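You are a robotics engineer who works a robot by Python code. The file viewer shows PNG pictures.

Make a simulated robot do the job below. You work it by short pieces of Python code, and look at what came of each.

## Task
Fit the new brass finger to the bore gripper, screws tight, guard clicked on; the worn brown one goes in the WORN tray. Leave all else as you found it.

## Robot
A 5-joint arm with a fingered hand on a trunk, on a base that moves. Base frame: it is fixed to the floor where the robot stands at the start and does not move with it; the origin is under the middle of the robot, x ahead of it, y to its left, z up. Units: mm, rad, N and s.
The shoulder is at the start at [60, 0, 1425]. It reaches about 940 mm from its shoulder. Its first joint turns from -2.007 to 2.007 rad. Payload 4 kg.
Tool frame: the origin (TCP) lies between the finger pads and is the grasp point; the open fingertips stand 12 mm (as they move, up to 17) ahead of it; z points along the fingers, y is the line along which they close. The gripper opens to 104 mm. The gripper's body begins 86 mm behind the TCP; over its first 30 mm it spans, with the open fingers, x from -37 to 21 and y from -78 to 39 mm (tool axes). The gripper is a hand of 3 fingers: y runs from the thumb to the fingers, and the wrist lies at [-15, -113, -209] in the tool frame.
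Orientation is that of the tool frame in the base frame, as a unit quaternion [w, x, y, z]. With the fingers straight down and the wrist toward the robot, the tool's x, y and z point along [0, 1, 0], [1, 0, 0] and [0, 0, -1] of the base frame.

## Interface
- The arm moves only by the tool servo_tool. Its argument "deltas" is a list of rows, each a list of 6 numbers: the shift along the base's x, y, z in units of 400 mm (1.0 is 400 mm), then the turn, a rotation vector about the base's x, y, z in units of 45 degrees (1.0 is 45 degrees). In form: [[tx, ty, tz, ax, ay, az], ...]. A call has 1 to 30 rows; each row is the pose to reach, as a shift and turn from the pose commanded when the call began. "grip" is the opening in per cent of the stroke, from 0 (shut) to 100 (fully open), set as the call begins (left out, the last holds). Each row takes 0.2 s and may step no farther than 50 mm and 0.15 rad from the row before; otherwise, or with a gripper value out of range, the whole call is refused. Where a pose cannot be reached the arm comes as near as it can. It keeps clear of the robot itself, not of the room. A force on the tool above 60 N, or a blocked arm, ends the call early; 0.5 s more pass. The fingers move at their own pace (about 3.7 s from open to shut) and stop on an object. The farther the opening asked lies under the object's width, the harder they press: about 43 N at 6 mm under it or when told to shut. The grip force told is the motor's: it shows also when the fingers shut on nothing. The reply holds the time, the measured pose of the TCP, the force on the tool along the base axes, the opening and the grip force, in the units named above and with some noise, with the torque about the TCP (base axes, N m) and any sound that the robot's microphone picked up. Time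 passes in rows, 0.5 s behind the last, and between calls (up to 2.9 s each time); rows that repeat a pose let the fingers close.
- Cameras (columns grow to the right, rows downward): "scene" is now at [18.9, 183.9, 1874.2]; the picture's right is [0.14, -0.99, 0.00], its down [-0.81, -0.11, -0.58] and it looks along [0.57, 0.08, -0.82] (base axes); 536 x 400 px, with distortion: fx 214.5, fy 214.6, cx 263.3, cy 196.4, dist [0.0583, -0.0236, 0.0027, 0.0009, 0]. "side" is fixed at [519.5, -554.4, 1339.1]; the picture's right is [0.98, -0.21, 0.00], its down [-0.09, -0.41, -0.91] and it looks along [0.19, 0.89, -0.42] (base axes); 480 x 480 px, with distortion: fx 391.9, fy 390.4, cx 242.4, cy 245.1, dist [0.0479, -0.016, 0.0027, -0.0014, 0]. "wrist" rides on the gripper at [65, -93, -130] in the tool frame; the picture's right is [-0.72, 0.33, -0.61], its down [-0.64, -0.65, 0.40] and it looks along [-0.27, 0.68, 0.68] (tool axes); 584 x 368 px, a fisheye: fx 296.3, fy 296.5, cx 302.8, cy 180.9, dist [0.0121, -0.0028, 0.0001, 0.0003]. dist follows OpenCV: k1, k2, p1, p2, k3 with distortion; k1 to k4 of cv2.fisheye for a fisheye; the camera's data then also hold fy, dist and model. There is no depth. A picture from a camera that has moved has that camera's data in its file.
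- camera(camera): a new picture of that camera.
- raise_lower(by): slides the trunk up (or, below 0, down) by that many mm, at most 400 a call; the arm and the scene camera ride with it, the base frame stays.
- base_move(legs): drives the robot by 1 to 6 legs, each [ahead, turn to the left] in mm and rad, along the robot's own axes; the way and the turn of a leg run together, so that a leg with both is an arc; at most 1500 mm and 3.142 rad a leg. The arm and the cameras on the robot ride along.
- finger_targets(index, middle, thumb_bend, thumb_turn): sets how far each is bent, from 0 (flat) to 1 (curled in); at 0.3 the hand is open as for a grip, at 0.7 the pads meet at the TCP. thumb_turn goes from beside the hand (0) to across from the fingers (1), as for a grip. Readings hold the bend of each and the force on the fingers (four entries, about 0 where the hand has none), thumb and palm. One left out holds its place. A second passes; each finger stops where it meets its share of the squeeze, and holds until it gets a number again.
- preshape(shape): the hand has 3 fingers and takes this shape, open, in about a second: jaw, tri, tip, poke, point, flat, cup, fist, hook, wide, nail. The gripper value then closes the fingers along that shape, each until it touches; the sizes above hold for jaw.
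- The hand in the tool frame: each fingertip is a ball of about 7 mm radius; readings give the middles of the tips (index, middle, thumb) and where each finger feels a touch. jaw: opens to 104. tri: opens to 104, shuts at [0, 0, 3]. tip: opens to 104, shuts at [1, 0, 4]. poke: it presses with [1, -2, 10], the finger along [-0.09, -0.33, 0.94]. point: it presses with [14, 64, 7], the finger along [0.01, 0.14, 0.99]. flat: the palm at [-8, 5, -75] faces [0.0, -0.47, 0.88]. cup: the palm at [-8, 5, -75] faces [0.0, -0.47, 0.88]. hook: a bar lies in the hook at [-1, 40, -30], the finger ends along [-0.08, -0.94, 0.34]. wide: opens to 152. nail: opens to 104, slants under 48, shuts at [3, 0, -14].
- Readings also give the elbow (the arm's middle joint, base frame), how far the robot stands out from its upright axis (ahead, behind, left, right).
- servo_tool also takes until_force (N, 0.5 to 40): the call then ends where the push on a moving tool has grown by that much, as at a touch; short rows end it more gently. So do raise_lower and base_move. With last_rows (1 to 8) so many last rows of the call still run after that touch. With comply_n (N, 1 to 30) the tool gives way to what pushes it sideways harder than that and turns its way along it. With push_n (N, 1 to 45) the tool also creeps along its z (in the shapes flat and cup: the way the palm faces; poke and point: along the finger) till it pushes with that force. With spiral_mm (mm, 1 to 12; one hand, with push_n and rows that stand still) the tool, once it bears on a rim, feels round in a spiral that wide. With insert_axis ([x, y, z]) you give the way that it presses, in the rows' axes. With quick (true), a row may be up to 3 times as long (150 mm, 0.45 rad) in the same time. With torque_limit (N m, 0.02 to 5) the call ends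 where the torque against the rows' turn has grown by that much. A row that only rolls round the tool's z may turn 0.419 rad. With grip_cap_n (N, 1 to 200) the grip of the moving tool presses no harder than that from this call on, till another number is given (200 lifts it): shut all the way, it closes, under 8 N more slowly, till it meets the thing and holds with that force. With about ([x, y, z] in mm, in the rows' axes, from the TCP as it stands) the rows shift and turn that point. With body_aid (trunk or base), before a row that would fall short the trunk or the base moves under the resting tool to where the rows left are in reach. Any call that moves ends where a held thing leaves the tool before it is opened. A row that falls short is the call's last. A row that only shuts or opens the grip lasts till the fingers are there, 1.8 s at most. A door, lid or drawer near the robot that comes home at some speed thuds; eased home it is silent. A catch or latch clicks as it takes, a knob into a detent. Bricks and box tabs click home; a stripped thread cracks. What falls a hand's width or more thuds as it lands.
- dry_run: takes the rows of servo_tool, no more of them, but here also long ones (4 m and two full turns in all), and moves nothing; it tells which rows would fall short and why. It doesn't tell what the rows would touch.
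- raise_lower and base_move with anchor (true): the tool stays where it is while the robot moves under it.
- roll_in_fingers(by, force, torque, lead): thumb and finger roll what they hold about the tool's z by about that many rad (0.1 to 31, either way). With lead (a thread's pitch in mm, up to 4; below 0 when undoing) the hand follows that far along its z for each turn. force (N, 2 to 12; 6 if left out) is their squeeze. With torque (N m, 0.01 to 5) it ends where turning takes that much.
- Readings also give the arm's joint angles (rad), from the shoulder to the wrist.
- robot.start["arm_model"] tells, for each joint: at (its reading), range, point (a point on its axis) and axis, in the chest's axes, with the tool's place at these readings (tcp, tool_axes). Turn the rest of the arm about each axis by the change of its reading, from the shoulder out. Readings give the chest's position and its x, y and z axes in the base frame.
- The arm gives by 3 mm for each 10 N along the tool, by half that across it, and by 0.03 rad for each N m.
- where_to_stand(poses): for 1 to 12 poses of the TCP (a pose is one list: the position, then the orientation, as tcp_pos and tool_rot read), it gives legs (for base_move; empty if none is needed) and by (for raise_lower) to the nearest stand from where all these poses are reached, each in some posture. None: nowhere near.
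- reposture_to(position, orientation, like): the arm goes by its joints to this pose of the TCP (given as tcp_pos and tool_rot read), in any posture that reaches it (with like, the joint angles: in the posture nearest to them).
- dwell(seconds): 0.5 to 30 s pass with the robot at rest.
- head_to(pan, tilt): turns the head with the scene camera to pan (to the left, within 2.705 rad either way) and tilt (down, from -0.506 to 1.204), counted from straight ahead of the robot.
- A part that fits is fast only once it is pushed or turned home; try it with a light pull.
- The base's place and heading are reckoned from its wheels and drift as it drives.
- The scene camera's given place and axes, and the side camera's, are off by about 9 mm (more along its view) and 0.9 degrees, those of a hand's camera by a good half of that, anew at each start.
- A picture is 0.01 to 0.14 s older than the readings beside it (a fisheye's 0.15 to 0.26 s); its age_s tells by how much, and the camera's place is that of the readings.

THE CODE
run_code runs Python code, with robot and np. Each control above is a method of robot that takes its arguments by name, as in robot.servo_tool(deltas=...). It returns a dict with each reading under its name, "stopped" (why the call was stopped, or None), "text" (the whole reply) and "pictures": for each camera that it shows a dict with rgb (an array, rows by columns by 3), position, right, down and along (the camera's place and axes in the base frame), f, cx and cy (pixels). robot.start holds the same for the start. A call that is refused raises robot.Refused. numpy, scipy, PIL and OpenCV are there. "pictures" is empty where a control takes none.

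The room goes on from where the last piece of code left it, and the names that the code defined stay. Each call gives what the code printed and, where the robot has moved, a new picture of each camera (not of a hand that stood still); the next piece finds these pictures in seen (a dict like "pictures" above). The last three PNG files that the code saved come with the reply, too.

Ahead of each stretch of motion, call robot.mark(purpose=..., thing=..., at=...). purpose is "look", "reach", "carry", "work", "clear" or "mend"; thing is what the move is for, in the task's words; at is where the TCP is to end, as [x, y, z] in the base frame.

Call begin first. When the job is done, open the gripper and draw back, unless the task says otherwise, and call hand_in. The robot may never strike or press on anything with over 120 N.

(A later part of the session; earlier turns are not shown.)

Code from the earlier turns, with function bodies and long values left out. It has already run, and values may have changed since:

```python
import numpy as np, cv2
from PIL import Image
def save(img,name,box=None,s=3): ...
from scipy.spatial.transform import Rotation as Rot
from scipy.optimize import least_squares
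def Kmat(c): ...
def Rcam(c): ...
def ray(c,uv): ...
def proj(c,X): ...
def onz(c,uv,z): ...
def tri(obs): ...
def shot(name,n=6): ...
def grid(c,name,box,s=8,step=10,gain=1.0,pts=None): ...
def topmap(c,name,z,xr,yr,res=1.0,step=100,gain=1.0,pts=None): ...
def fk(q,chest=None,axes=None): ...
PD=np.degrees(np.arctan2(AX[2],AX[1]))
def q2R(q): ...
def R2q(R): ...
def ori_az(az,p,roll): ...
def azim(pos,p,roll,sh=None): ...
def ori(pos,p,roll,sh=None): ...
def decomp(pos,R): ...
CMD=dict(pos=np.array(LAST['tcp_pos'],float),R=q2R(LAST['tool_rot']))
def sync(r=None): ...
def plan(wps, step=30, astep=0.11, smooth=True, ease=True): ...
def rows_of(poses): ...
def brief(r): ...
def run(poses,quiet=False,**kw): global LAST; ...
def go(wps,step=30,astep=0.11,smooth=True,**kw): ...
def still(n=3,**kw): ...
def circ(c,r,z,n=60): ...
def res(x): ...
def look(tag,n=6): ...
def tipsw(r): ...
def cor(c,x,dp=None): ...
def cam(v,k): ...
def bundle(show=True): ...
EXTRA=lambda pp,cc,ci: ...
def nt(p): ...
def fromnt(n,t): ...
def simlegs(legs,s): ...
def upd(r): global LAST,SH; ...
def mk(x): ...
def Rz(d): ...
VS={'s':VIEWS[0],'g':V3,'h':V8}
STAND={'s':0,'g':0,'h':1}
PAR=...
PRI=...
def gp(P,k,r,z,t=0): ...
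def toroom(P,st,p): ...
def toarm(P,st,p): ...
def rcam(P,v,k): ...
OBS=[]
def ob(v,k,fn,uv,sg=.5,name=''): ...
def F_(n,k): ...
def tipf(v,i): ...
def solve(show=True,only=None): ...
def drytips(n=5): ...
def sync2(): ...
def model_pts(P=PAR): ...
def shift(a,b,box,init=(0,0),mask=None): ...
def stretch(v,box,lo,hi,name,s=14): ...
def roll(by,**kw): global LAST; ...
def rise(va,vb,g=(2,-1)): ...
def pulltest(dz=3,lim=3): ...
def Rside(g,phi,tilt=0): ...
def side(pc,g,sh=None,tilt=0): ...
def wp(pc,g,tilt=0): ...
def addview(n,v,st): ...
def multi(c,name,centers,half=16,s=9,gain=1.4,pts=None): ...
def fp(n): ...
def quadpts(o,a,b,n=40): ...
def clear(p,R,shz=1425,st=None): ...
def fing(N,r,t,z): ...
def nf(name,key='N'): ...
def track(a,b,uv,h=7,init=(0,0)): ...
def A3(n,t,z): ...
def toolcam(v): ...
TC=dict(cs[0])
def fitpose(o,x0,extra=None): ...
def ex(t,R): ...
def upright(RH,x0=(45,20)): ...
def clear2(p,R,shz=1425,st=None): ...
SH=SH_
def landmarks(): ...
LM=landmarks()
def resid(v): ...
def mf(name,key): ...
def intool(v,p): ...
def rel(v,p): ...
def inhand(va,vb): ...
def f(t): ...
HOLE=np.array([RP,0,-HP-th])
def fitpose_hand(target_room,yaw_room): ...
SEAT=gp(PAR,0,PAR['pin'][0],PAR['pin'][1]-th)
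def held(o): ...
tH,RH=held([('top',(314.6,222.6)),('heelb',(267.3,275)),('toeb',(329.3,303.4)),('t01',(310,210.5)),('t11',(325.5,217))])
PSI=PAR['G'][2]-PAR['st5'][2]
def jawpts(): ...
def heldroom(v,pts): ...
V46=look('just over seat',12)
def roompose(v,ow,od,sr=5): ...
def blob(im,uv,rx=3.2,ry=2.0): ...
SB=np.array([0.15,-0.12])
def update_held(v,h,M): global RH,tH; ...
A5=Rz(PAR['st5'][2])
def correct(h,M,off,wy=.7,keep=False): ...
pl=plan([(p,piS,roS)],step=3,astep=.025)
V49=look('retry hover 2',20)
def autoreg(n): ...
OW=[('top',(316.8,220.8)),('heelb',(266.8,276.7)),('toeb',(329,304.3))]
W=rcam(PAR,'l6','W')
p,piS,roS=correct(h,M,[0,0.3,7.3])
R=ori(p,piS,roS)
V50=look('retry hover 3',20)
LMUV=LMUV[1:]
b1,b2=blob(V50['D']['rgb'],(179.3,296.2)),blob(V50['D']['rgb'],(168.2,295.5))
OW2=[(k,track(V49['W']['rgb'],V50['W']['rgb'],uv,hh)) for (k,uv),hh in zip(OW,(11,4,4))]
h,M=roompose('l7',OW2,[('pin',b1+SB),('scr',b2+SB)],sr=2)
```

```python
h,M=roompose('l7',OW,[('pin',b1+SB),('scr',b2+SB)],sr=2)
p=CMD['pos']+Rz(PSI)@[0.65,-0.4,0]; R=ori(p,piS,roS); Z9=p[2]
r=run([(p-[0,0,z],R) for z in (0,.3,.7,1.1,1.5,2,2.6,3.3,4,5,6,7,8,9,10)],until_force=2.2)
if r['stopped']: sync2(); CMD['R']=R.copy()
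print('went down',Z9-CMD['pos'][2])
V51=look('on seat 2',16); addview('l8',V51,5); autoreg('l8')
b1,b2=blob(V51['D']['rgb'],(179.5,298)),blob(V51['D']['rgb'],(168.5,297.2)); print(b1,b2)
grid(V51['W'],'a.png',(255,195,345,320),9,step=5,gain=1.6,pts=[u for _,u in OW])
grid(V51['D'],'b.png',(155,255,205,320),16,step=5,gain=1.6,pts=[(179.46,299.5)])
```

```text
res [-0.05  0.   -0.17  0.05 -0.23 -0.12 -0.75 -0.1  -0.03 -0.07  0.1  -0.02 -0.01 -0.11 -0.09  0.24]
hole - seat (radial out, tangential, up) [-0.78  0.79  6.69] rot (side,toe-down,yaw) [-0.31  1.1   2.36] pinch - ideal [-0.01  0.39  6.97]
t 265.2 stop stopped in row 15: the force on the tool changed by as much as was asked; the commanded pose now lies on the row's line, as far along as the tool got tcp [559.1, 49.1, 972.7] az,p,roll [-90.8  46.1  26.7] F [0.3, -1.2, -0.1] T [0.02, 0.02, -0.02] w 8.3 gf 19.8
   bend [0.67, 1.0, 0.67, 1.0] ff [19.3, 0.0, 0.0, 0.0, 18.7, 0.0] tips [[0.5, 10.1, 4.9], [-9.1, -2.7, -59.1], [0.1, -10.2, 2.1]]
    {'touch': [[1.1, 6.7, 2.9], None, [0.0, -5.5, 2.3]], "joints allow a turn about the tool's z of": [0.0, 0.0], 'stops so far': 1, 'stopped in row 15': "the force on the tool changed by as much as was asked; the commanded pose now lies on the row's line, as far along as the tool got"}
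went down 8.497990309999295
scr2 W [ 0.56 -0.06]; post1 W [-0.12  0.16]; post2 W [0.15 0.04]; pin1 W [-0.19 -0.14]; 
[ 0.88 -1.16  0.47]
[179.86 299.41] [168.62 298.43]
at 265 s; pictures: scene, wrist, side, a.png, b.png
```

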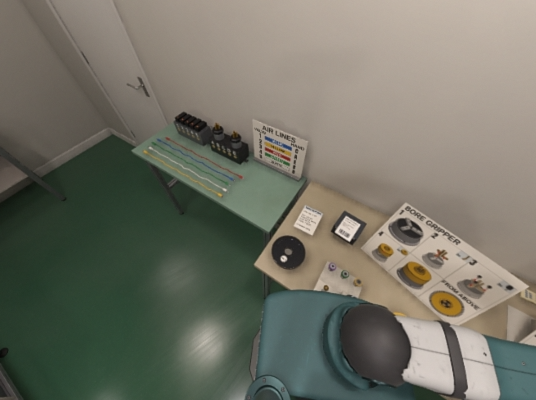

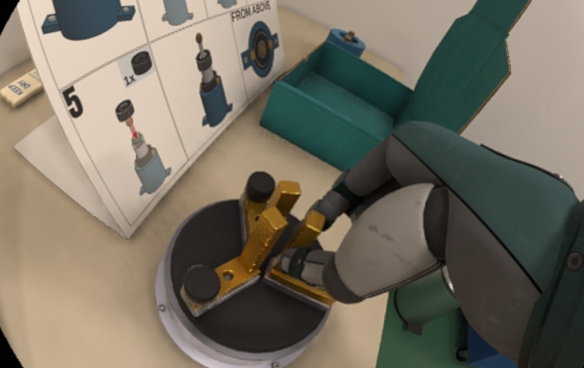

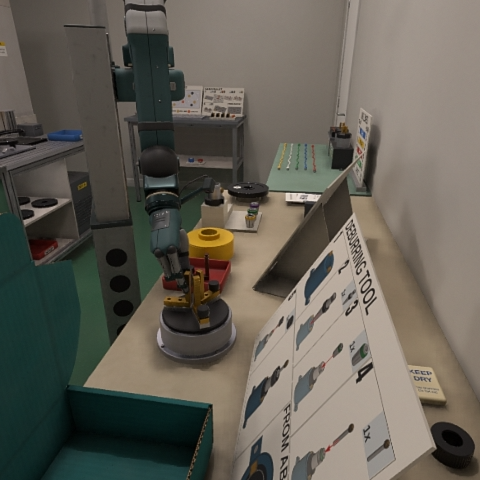

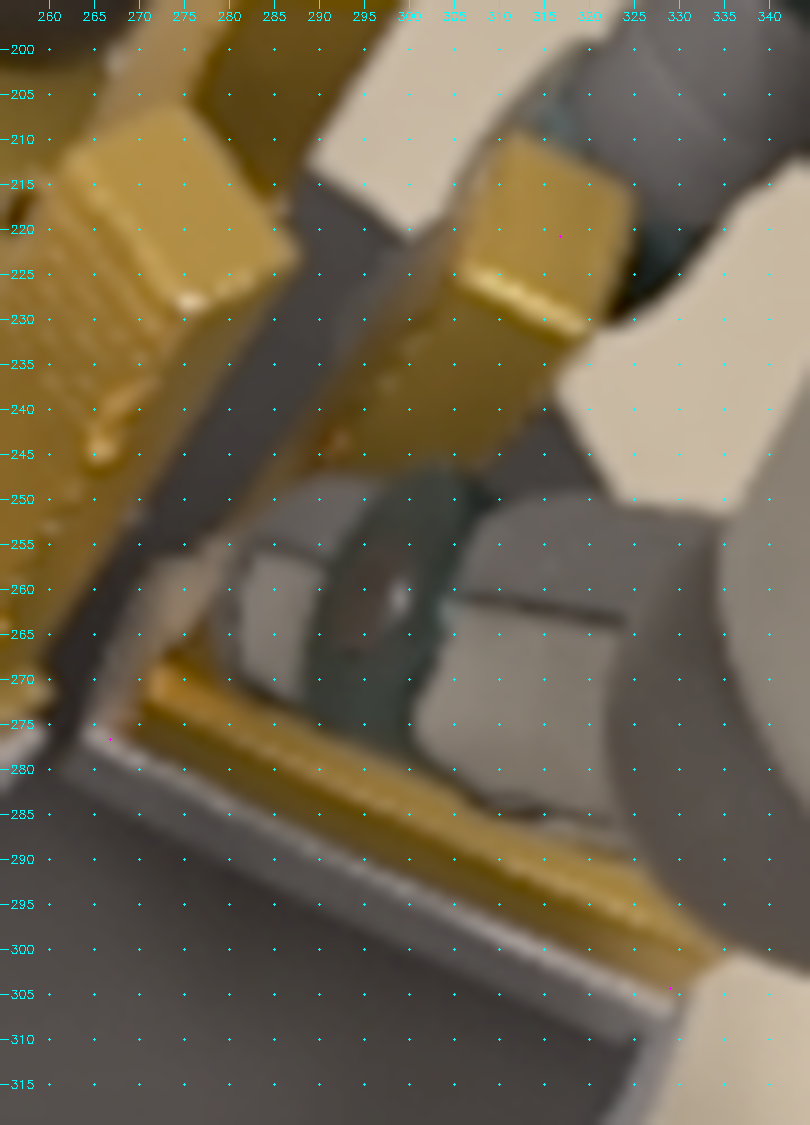

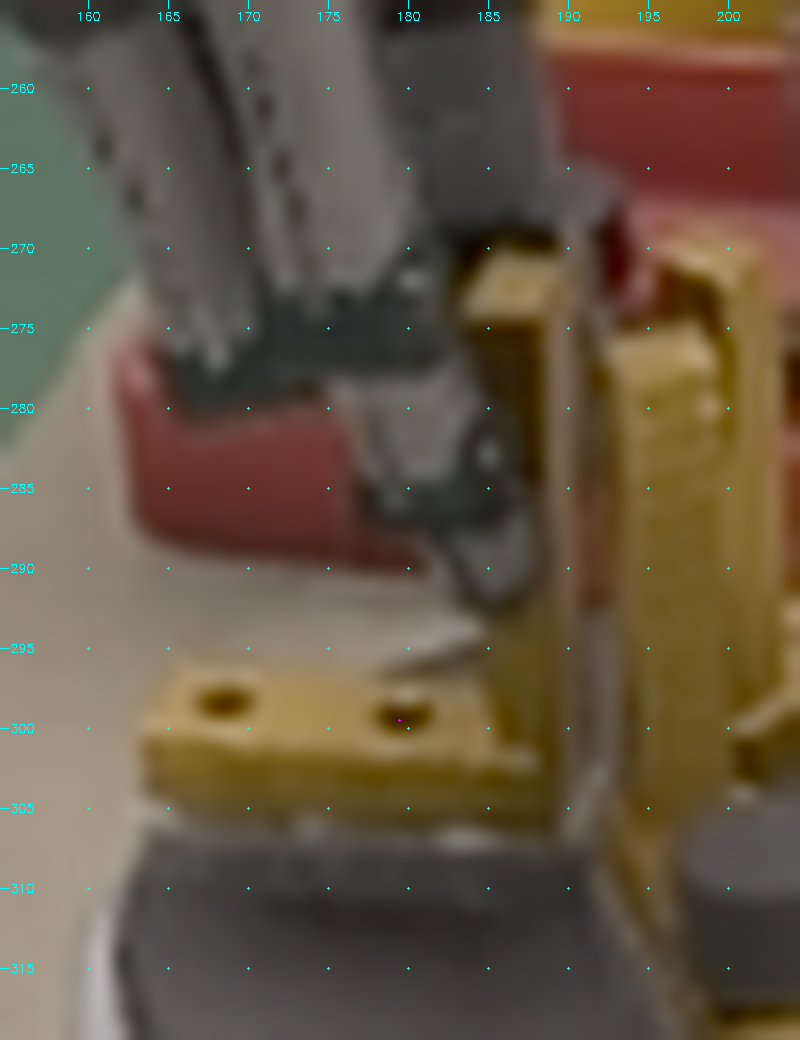

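```python
import inspect
print(list(VS.keys()), STAND)
print({k:PAR[k] for k in PAR if not k.startswith('dv')})
Vc=look('pre_open')
Image.fromarray(cv2.resize(Vc['W']['rgb'],None,fx=2,fy=2,interpolation=cv2.INTER_CUBIC)).save('w.png')
Image.fromarray(cv2.resize(Vc['D']['rgb'],None,fx=2,fy=2,interpolation=cv2.INTER_CUBIC)).save('d.png')
Image.fromarray(cv2.resize(Vc['S']['rgb'],None,fx=2,fy=2,interpolation=cv2.INTER_CUBIC)).save('s.png')
```

```text
['s', 'g', 'h', 'h2', 'w1', 'k', 'w2', 'w3', 'w4', 't1', 't2', 'f1', 'n1', 'n2', 'b1', 'c1', 'n3', 'n4', 'n5', 'n6', 's1', 's2', 'm1', 'm2', 'm3', 'm4', 'm5', 'l1', 'l2', 'l3', 'l4', 'l5', 'l6', 'l7', 'l8'] {'s': 0, 'g': 0, 'h': 1, 'h2': 1, 'w1': 1, 'k': 1, 'w2': 1, 'w3': 1, 'w4': 1, 't1': 1, 't2': 1, 'f1': 2, 'n1': 2, 'n2': 2, 'b1': 2, 'c1': 3, 'n3': 3, 'n4': 3, 'n5': 3, 'n6': 3, 's1': 3, 's2': 3, 'm1': 4, 'm2': 4, 'm3': 4, 'm4': 4, 'm5': 4, 'l1': 5, 'l2': 5, 'l3': 5, 'l4': 5, 'l5': 5, 'l6': 5, 'l7': 5, 'l8': 5}
{'W': array([ 0.93, -4.96, -1.69, -0.06, -0.07,  0.06]), 'D': array([-0.17,  1.03,  8.01,  0.28, -0.05, -0.64]), 'S': array([-0.89,  0.05, -3.29,  0.22, -0.29,  0.15]), 'st1': array([-11.54,  14.06,   0.35]), 'G': array([565.14,  63.48, 159.45]), 'post': array([ 13.42, 999.56]), 'screw': array([ 49.6 , 958.84]), 'pin': array([ 28.89, 942.28]), 'bolt': array([ 70.,  30., 872.]), 'gtop': array([ 66.51, 965.6 ]), 'collar': array([ 29.  , 980.74]), 'tipoff': array([-0.03,  0.5 , -1.11]), 'thoff': array([ 0.38, -0.49,  0.32]), 'p_cardc': array([706.96, 212.79, 865.81]), 'p_cardt': array([ 826.02,  122.28, 1125.86]), 'p_debt': array([ 813.97,  -16.  , 1125.31]), 'p_debr': array([ 669.99, -408.89, 1125.4 ]), 'p_new': array([975.14,  17.47, 926.67]), 'st2': array([ 9.21, 23.69,  2.81]), 'p_wtop': array([611.35, 276.12, 930.89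]), 'p_wscr': array([571.28, 279.6 , 898.36]), 'p_wpin': array([596.12, 278.53, 874.95]), 'N': array([1004.16,   91.99,  927.63,  -96.62]), 'dim': array([-4.39, 43.86,  8.17,  8.5 ]), 'st3': array([5.05, 8.23, 0.35]), 'N2': array([ 730.61,  114.26,  928.34, -151.78]), 'st4': array([ 7.72, 24.06,  3.01]), 'st5': array([-8.35, 21.07,  0.95])}
at 265 s; pictures: w.png, d.png, s.png
```

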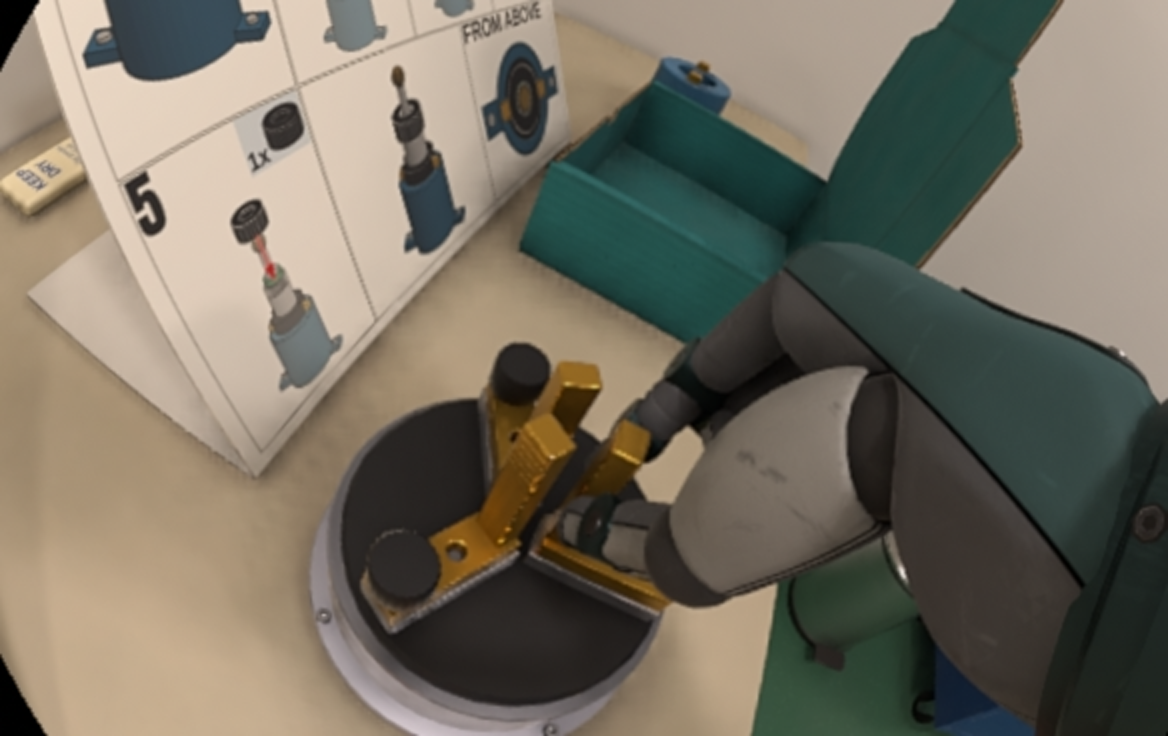

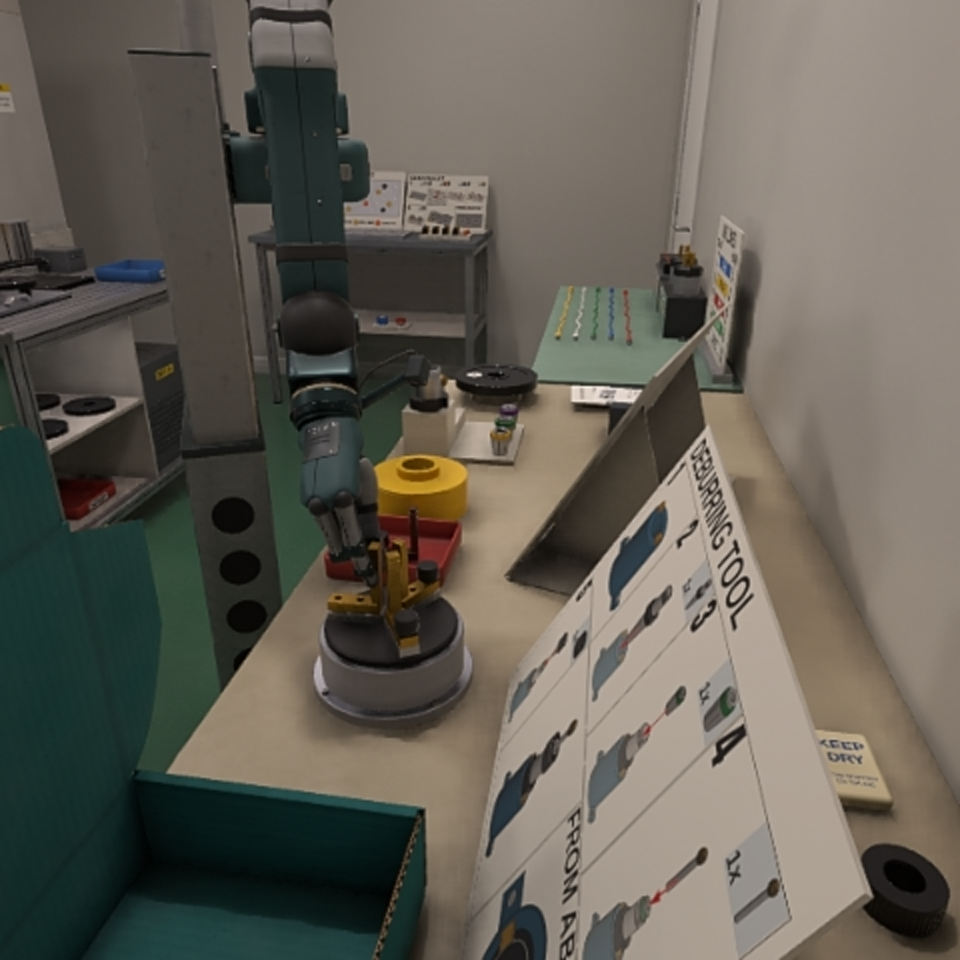

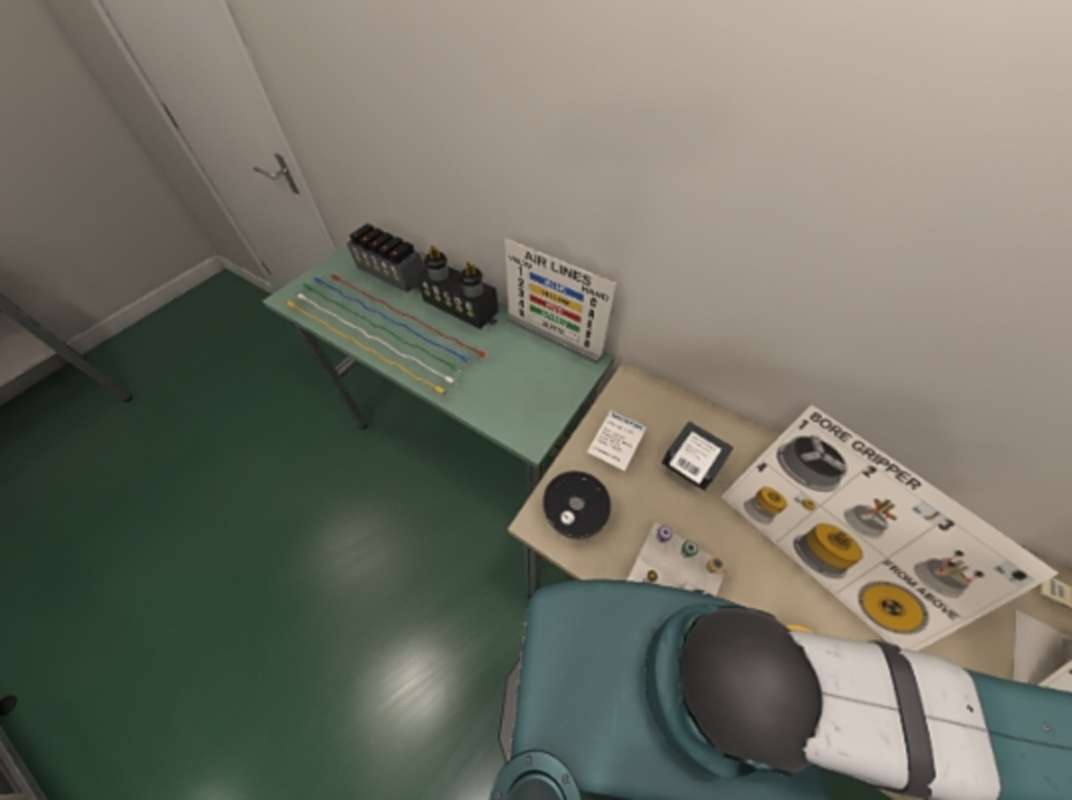

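```python
robot.mark(purpose='clear',thing='new brass finger',at=[557,49,1025])
r=still(5,grip=24)
Vo=look('opened')
for v in (Vc,Vo):
    print(blob(v['D']['rgb'],(179.86,299.41)),blob(v['D']['rgb'],(168.62,298.43)))
grid(Vo['D'],'d.png',(150,255,235,335),10,gain=1.4)
grid(Vo['W'],'w.png',(230,160,400,330),6,gain=1.4)
```

```text
t 267.0 stop None tcp [558.8, 49.4, 972.7] az,p,roll [-90.9  46.1  26.7] F [-0.2, -0.1, 0.5] T [-0.02, 0.01, 0.03] w 27.1 gf 0.1
   bend [0.59, 0.93, 0.59, 1.0] ff [0.1, 0.0, 0.0, 0.0, 0.0, 0.1] tips [[0.5, 20.1, 4.2], [-8.6, -4.8, -48.6], [0.0, -20.9, 2.4]]
    {'mean force': [0.09, -0.29, 0.28], "joints allow a turn about the tool's z of": [0.0, 0.0], 'stops so far': 1}
[179.87 299.41] [168.62 298.43]
[179.83 299.49] [168.47 298.61]
at 267 s; pictures: scene, wrist, side, d.png, w.png
```

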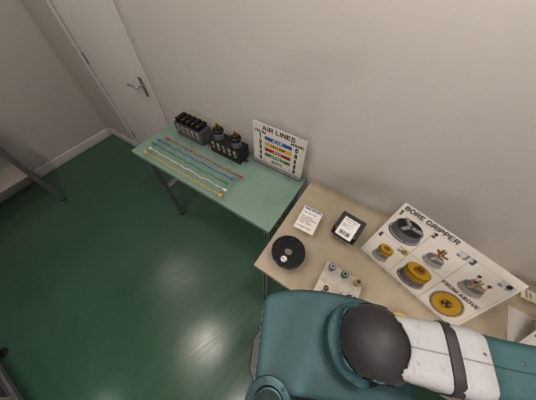

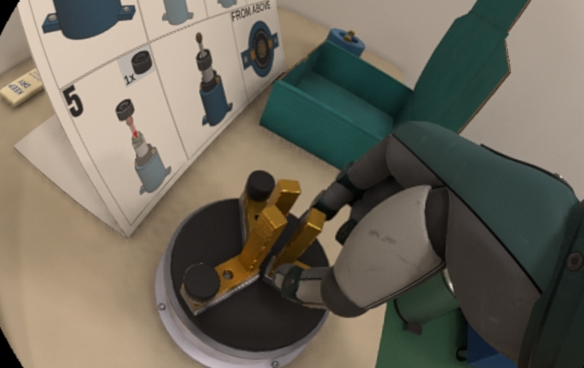

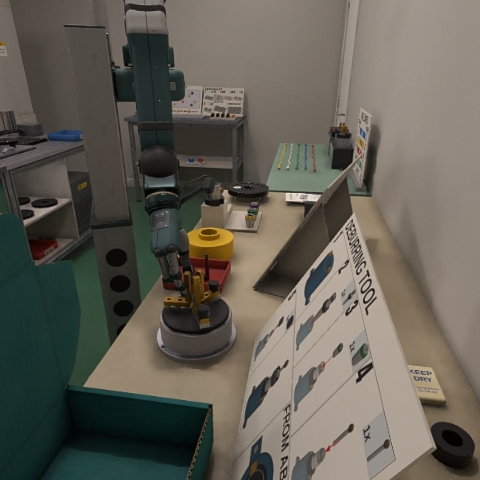

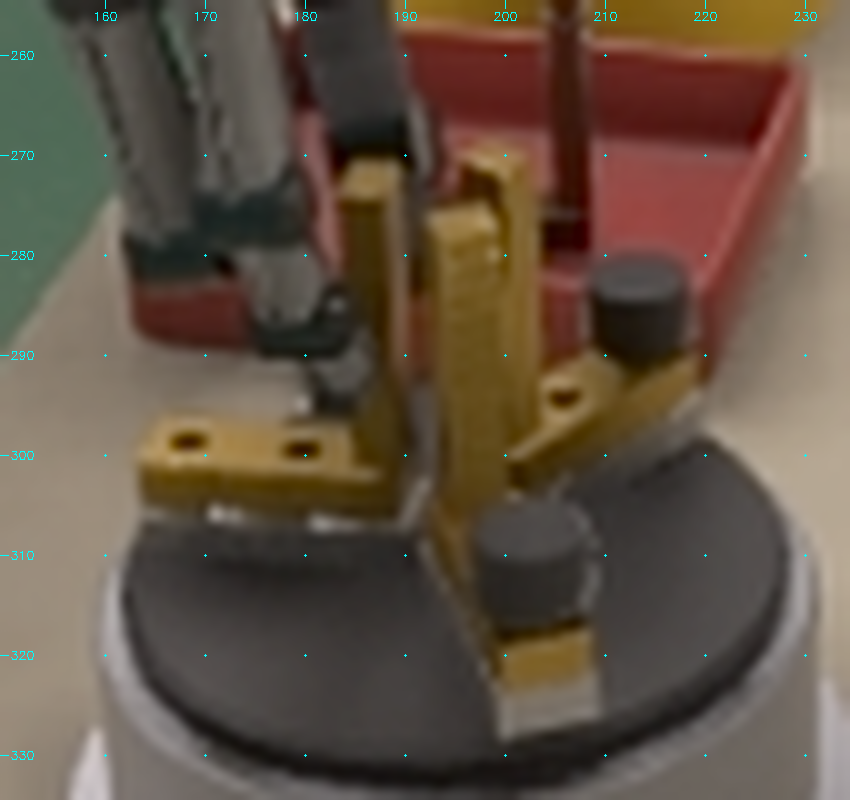

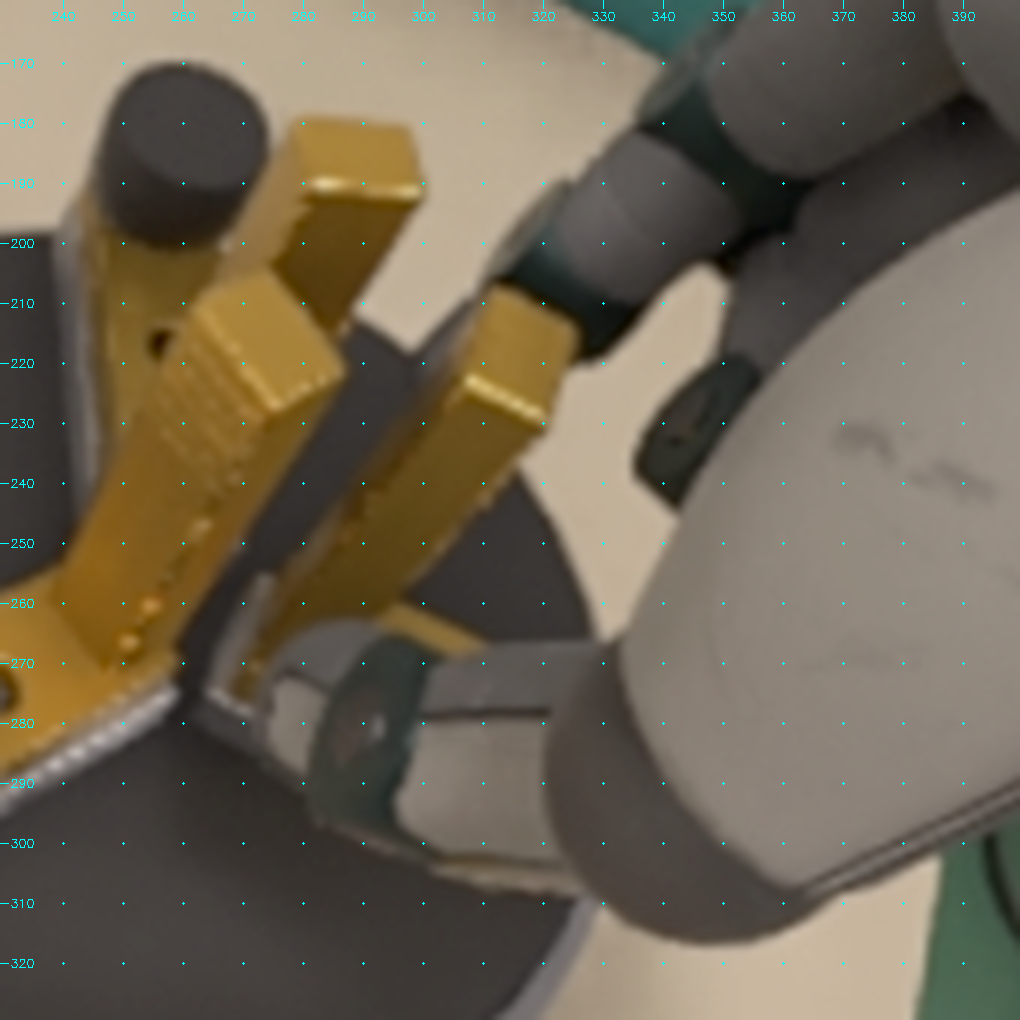

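```python
pS=toarm(PAR,5,PAR['p_wscr']); print(pS,SH)
def fitz(pos,zt):
    s=least_squares(lambda x: ori(pos,x[0],x[1])[:,2]-zt,[PD,0]); return s.x
zt=np.array([.177,.03,-.98]); zt/=np.linalg.norm(zt)
pr=fitz(pS,zt); print(pr, ori(pS,*pr))
p0=CMD['pos'].copy(); _,pi0,ro0=decomp(p0,CMD['R'])
hov=pS-zt*40
P=plan([(p0+[0,0,52],pi0,ro0),(np.r_[hov[:2]+[0,-60],1020],*pr),(hov,*pr)])
print(len(P),robot.dry_run(deltas=rows_of(P))['text'][:300])
r=go([(p0+[0,0,52],pi0,ro0)],step=14)
Vu=look('up')
print(blob(Vu['D']['rgb'],(179.86,299.41)),blob(Vu['D']['rgb'],(168.62,298.43)))
grid(Vu['W'],'w.png',(170,170,360,340),6,gain=1.4)
```

```text
[582.84 258.26 898.36] [539.42 703.44]
[55.59 17.28] [[ 0.96 -0.2   0.18]
 [-0.21 -0.98  0.03]
 [ 0.17 -0.07 -0.98]]
11 every row is in reach
fingertips at the last pose, as now bent (base frame): [[572.0, 238.0, 932.0], [559.0, 262.0, 983.0], [581.0, 278.0, 937.0]]
t 268.5 stop None tcp [558.2, 48.2, 1024.2] az,p,roll [-90.8  46.1  26.7] F [0.3, 0.7, 0.4] T [0.0, 0.0, 0.0] w 27.1 gf 0.0
   bend [0.6, 0.93, 0.59, 1.0] ff [0.0, 0.0, 0.0, 0.0, 0.0, 0.0] tips [[0.5, 20.1, 4.2], [-8.6, -4.8, -48.6], [0.0, -20.9, 2.4]]
    {"joints allow a turn about the tool's z of": [0.0, 0.0], 'stops so far': 1}
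[179.81 299.49] [168.47 298.61]
at 268 s; pictures: scene, wrist, side, w.png
```

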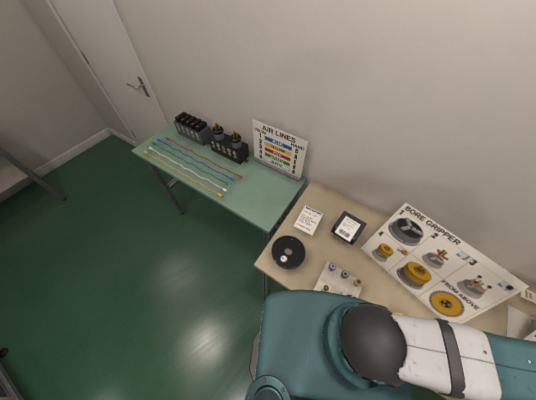

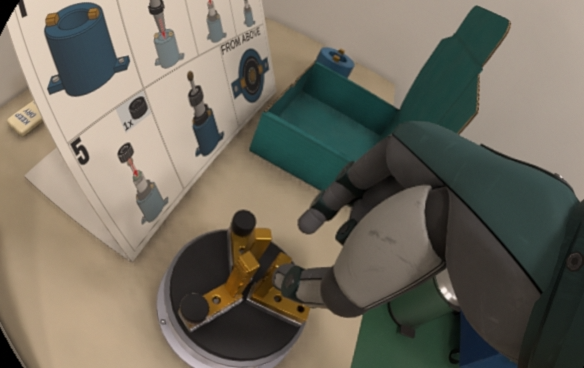

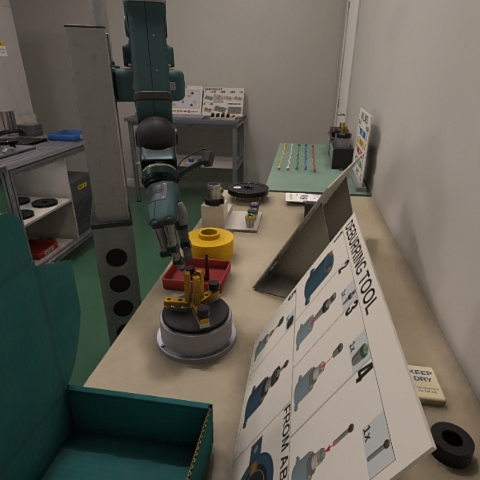

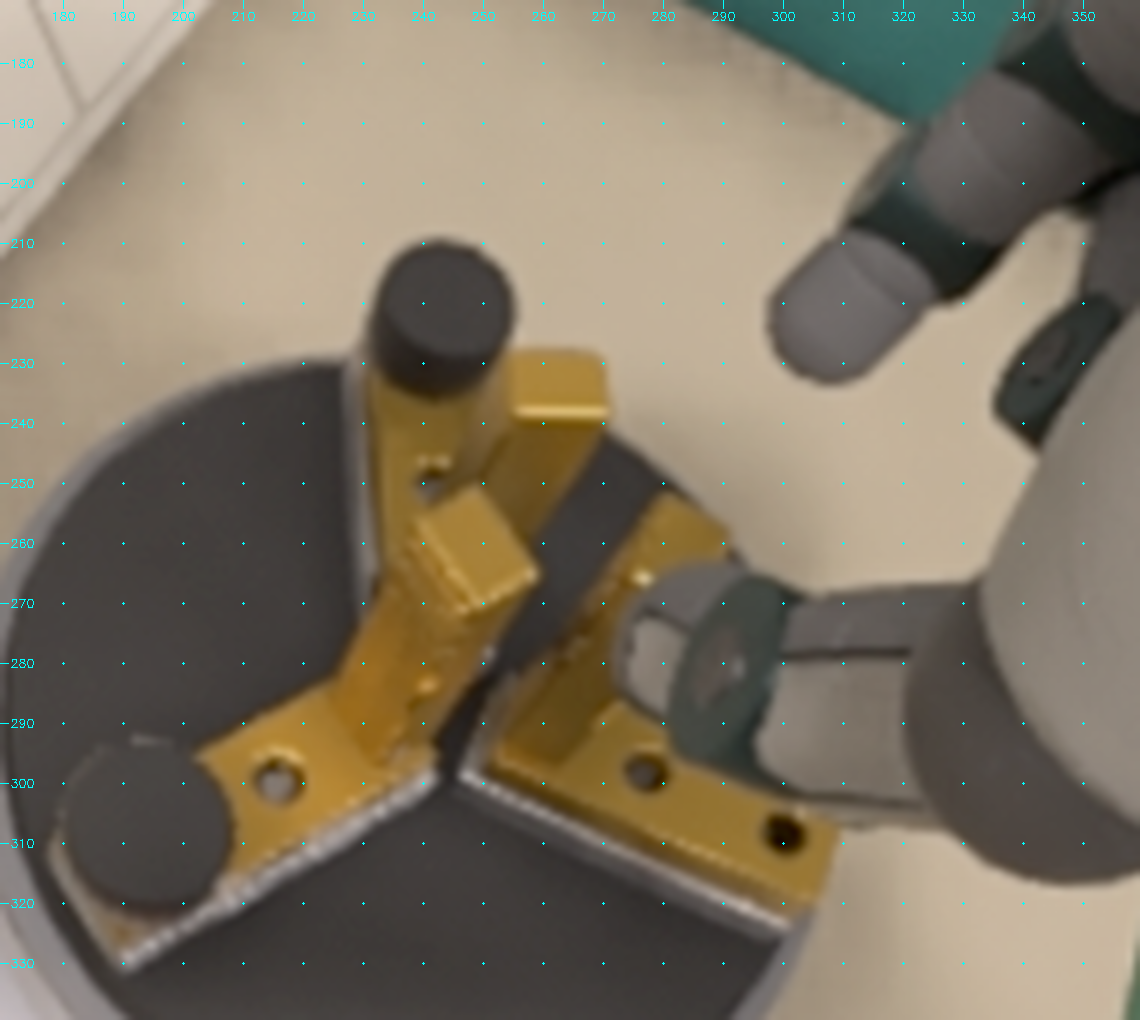

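```python
robot.mark(purpose='reach',thing='thumb screw',at=[float(x) for x in np.round(pS+zt*3)])
hov=pS-zt*38
P=plan([(np.r_[hov[:2]+[-3,-50],1015],*pr),(hov,*pr)],step=32)
r=run(P,grip=33)
Vh=look('scr_hover',8); addview('q1',Vh,5)
W=rcam(PAR,'q1','W')
pts=proj(W,[PAR['p_wscr'],PAR['p_wtop'],PAR['p_wpin']]); print(pts)
grid(Vh['W'],'w.png',(200,190,340,320),8,gain=1.7,pts=pts)
grid(Vh['D'],'d.png',(150,225,235,305),10,gain=1.4,pts=proj(rcam(PAR,'q1','D'),[PAR['p_wscr'],PAR['p_wtop'],PAR['p_wpin']]))
```

```text
t 270.6 stop None tcp [576.5, 258.0, 934.5] az,p,roll [-88.3  55.6  17.5] F [-0.6, 0.2, 0.2] T [-0.02, 0.0, 0.0] w 32.6 gf 0.1
   bend [0.57, 0.93, 0.57, 1.0] ff [0.0, 0.1, 0.1, 0.1, 0.0, 0.0] tips [[-0.1, 23.9, 4.3], [-8.6, -4.8, -48.6], [-0.5, -24.9, 2.7]]
    {"joints allow a turn about the tool's z of": [0.0, 0.0], 'stops so far': 1}
[[269.08 256.65]
 [227.79 210.96]
 [227.26 250.95]]
at 271 s; pictures: scene, wrist, side, w.png, d.png
```

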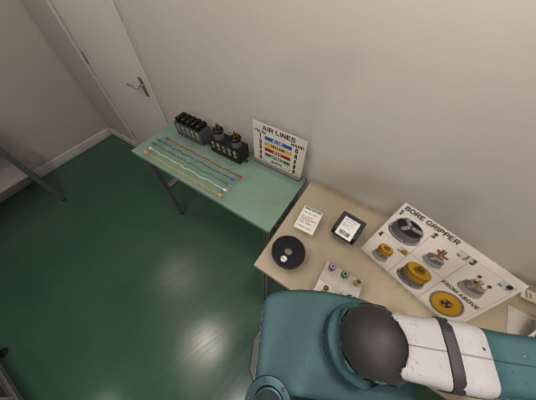

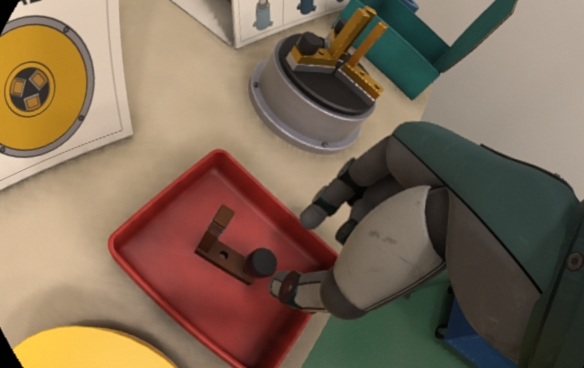

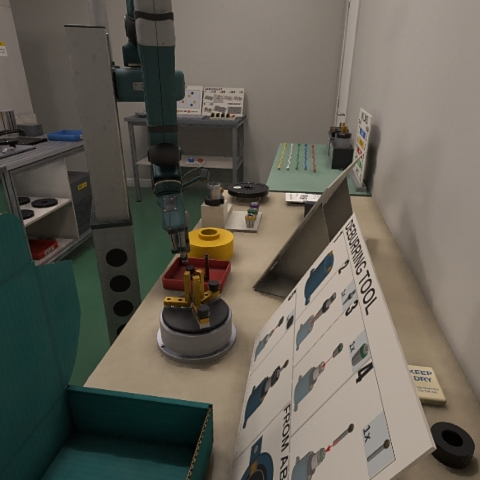

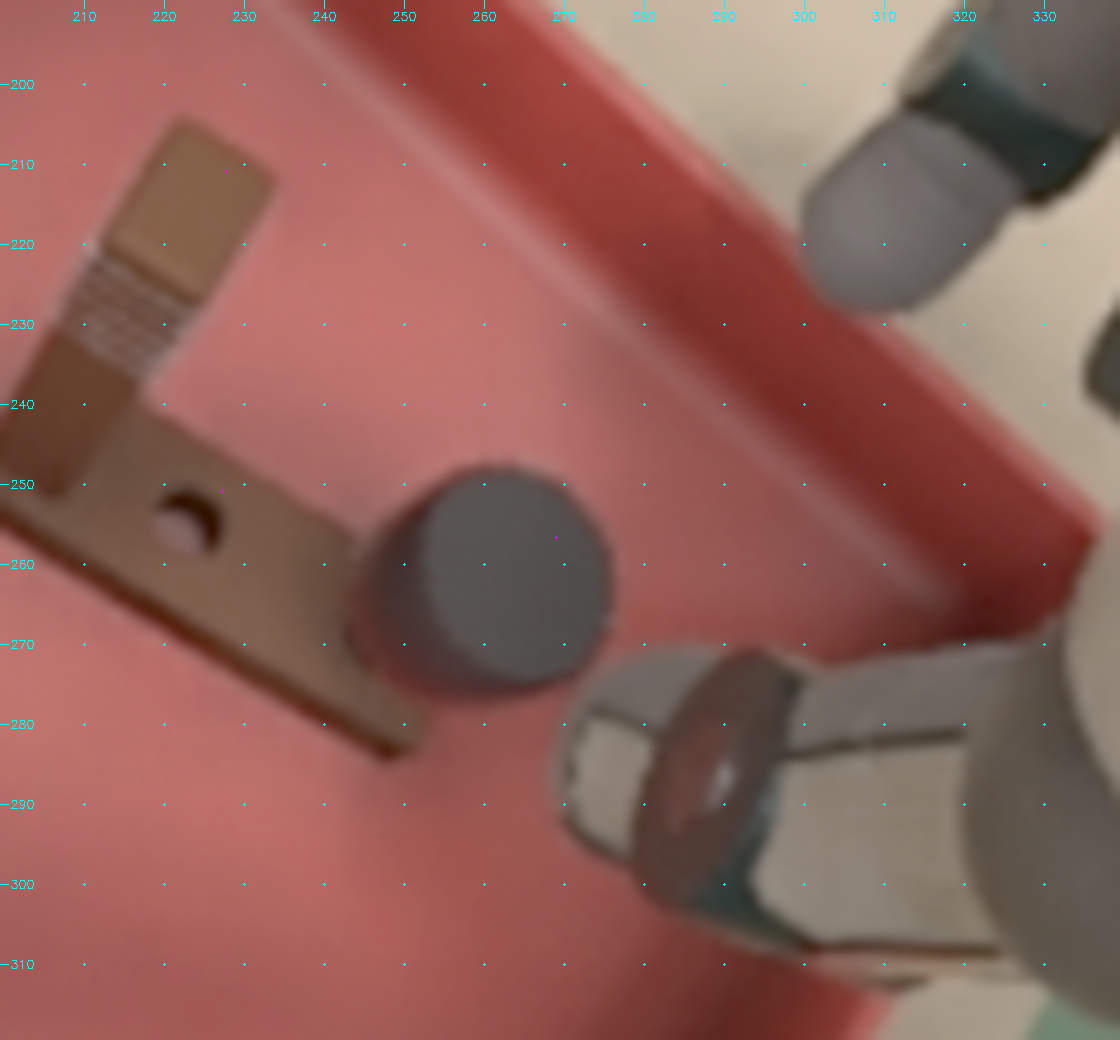

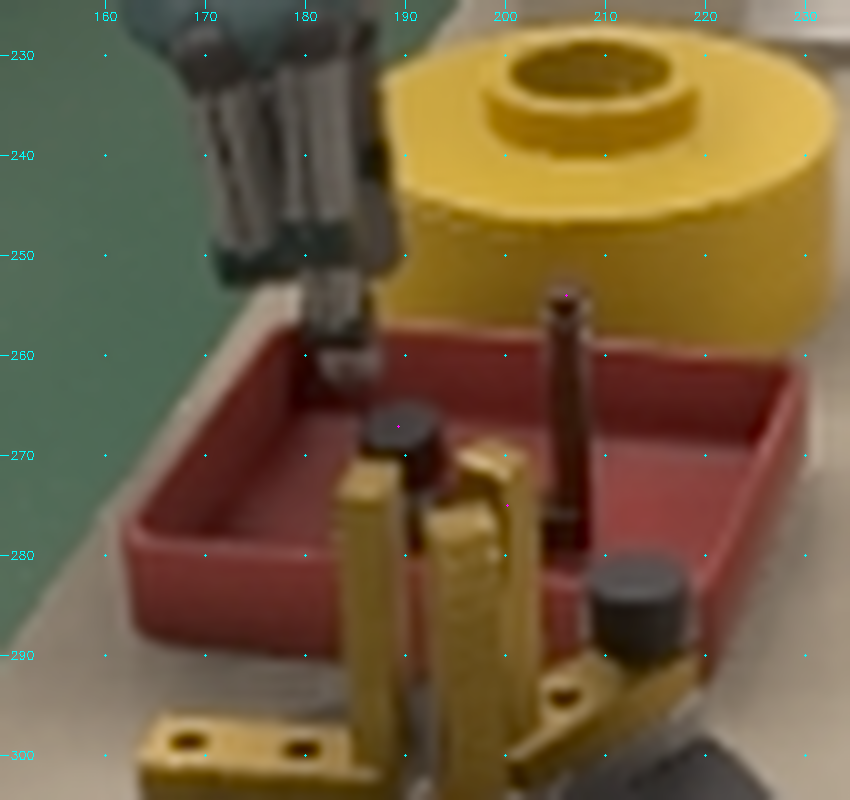

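```python
W=rcam(PAR,'q1','W')
names=['post1','post2','scr1','scr2','pin1','cardc']
for k in names: print(k,proj(W,LM[k](PAR)))
ex=[gp(PAR,0,*PAR['post']),gp(PAR,0,*PAR['pin']),gp(PAR,0,PAR['screw'][0],PAR['pin'][1])]
print(proj(W,ex))
grid(Vh['W'],'w.png',(275,0,400,110),9,gain=1.5,pts=proj(W,[LM[k](PAR) for k in names]+ex))
stretch(Vh,(236,240,284,288),10,110,'w2.png',20)
print([(o[0],o[1],o[3],o[5]) for o in OBS if o[5] in('wscr','wtop','wpin')])
```

```text
post1 [366.49   8.6 ]
post2 [373.5    6.29]
scr1 [315.74  34.06]
scr2 [348.96  20.13]
pin1 [323.58  49.13]
cardc [134.54 130.96]
[[386.14  20.52]
 [364.6   69.91]
 [379.25  83.03]]
[('f1', 'W', array([ 69. , 195.7]), 'wtop'), ('t2', 'W', array([237., 270.]), 'wtop'), ('t2', 'D', array([205.8, 254.2]), 'wtop'), ('f1', 'W', array([ 36.2, 233. ]), 'wscr'), ('t2', 'W', array([258.7, 307.2]), 'wscr'), ('t2', 'D', array([189.4, 267. ]), 'wscr'), ('f1', 'W', array([ 55.6, 220.2]), 'wpin'), ('t2', 'W', array([229. , 294.7]), 'wpin'), ('m1', 'W', array([ 69. , 178.4]), 'wscr'), ('l1', 'W', array([274.8, 341.2]), 'wscr'), ('l1', 'W', array([242.6, 328.7]), 'wtop')]
at 271 s; pictures: w.png, w2.png
```

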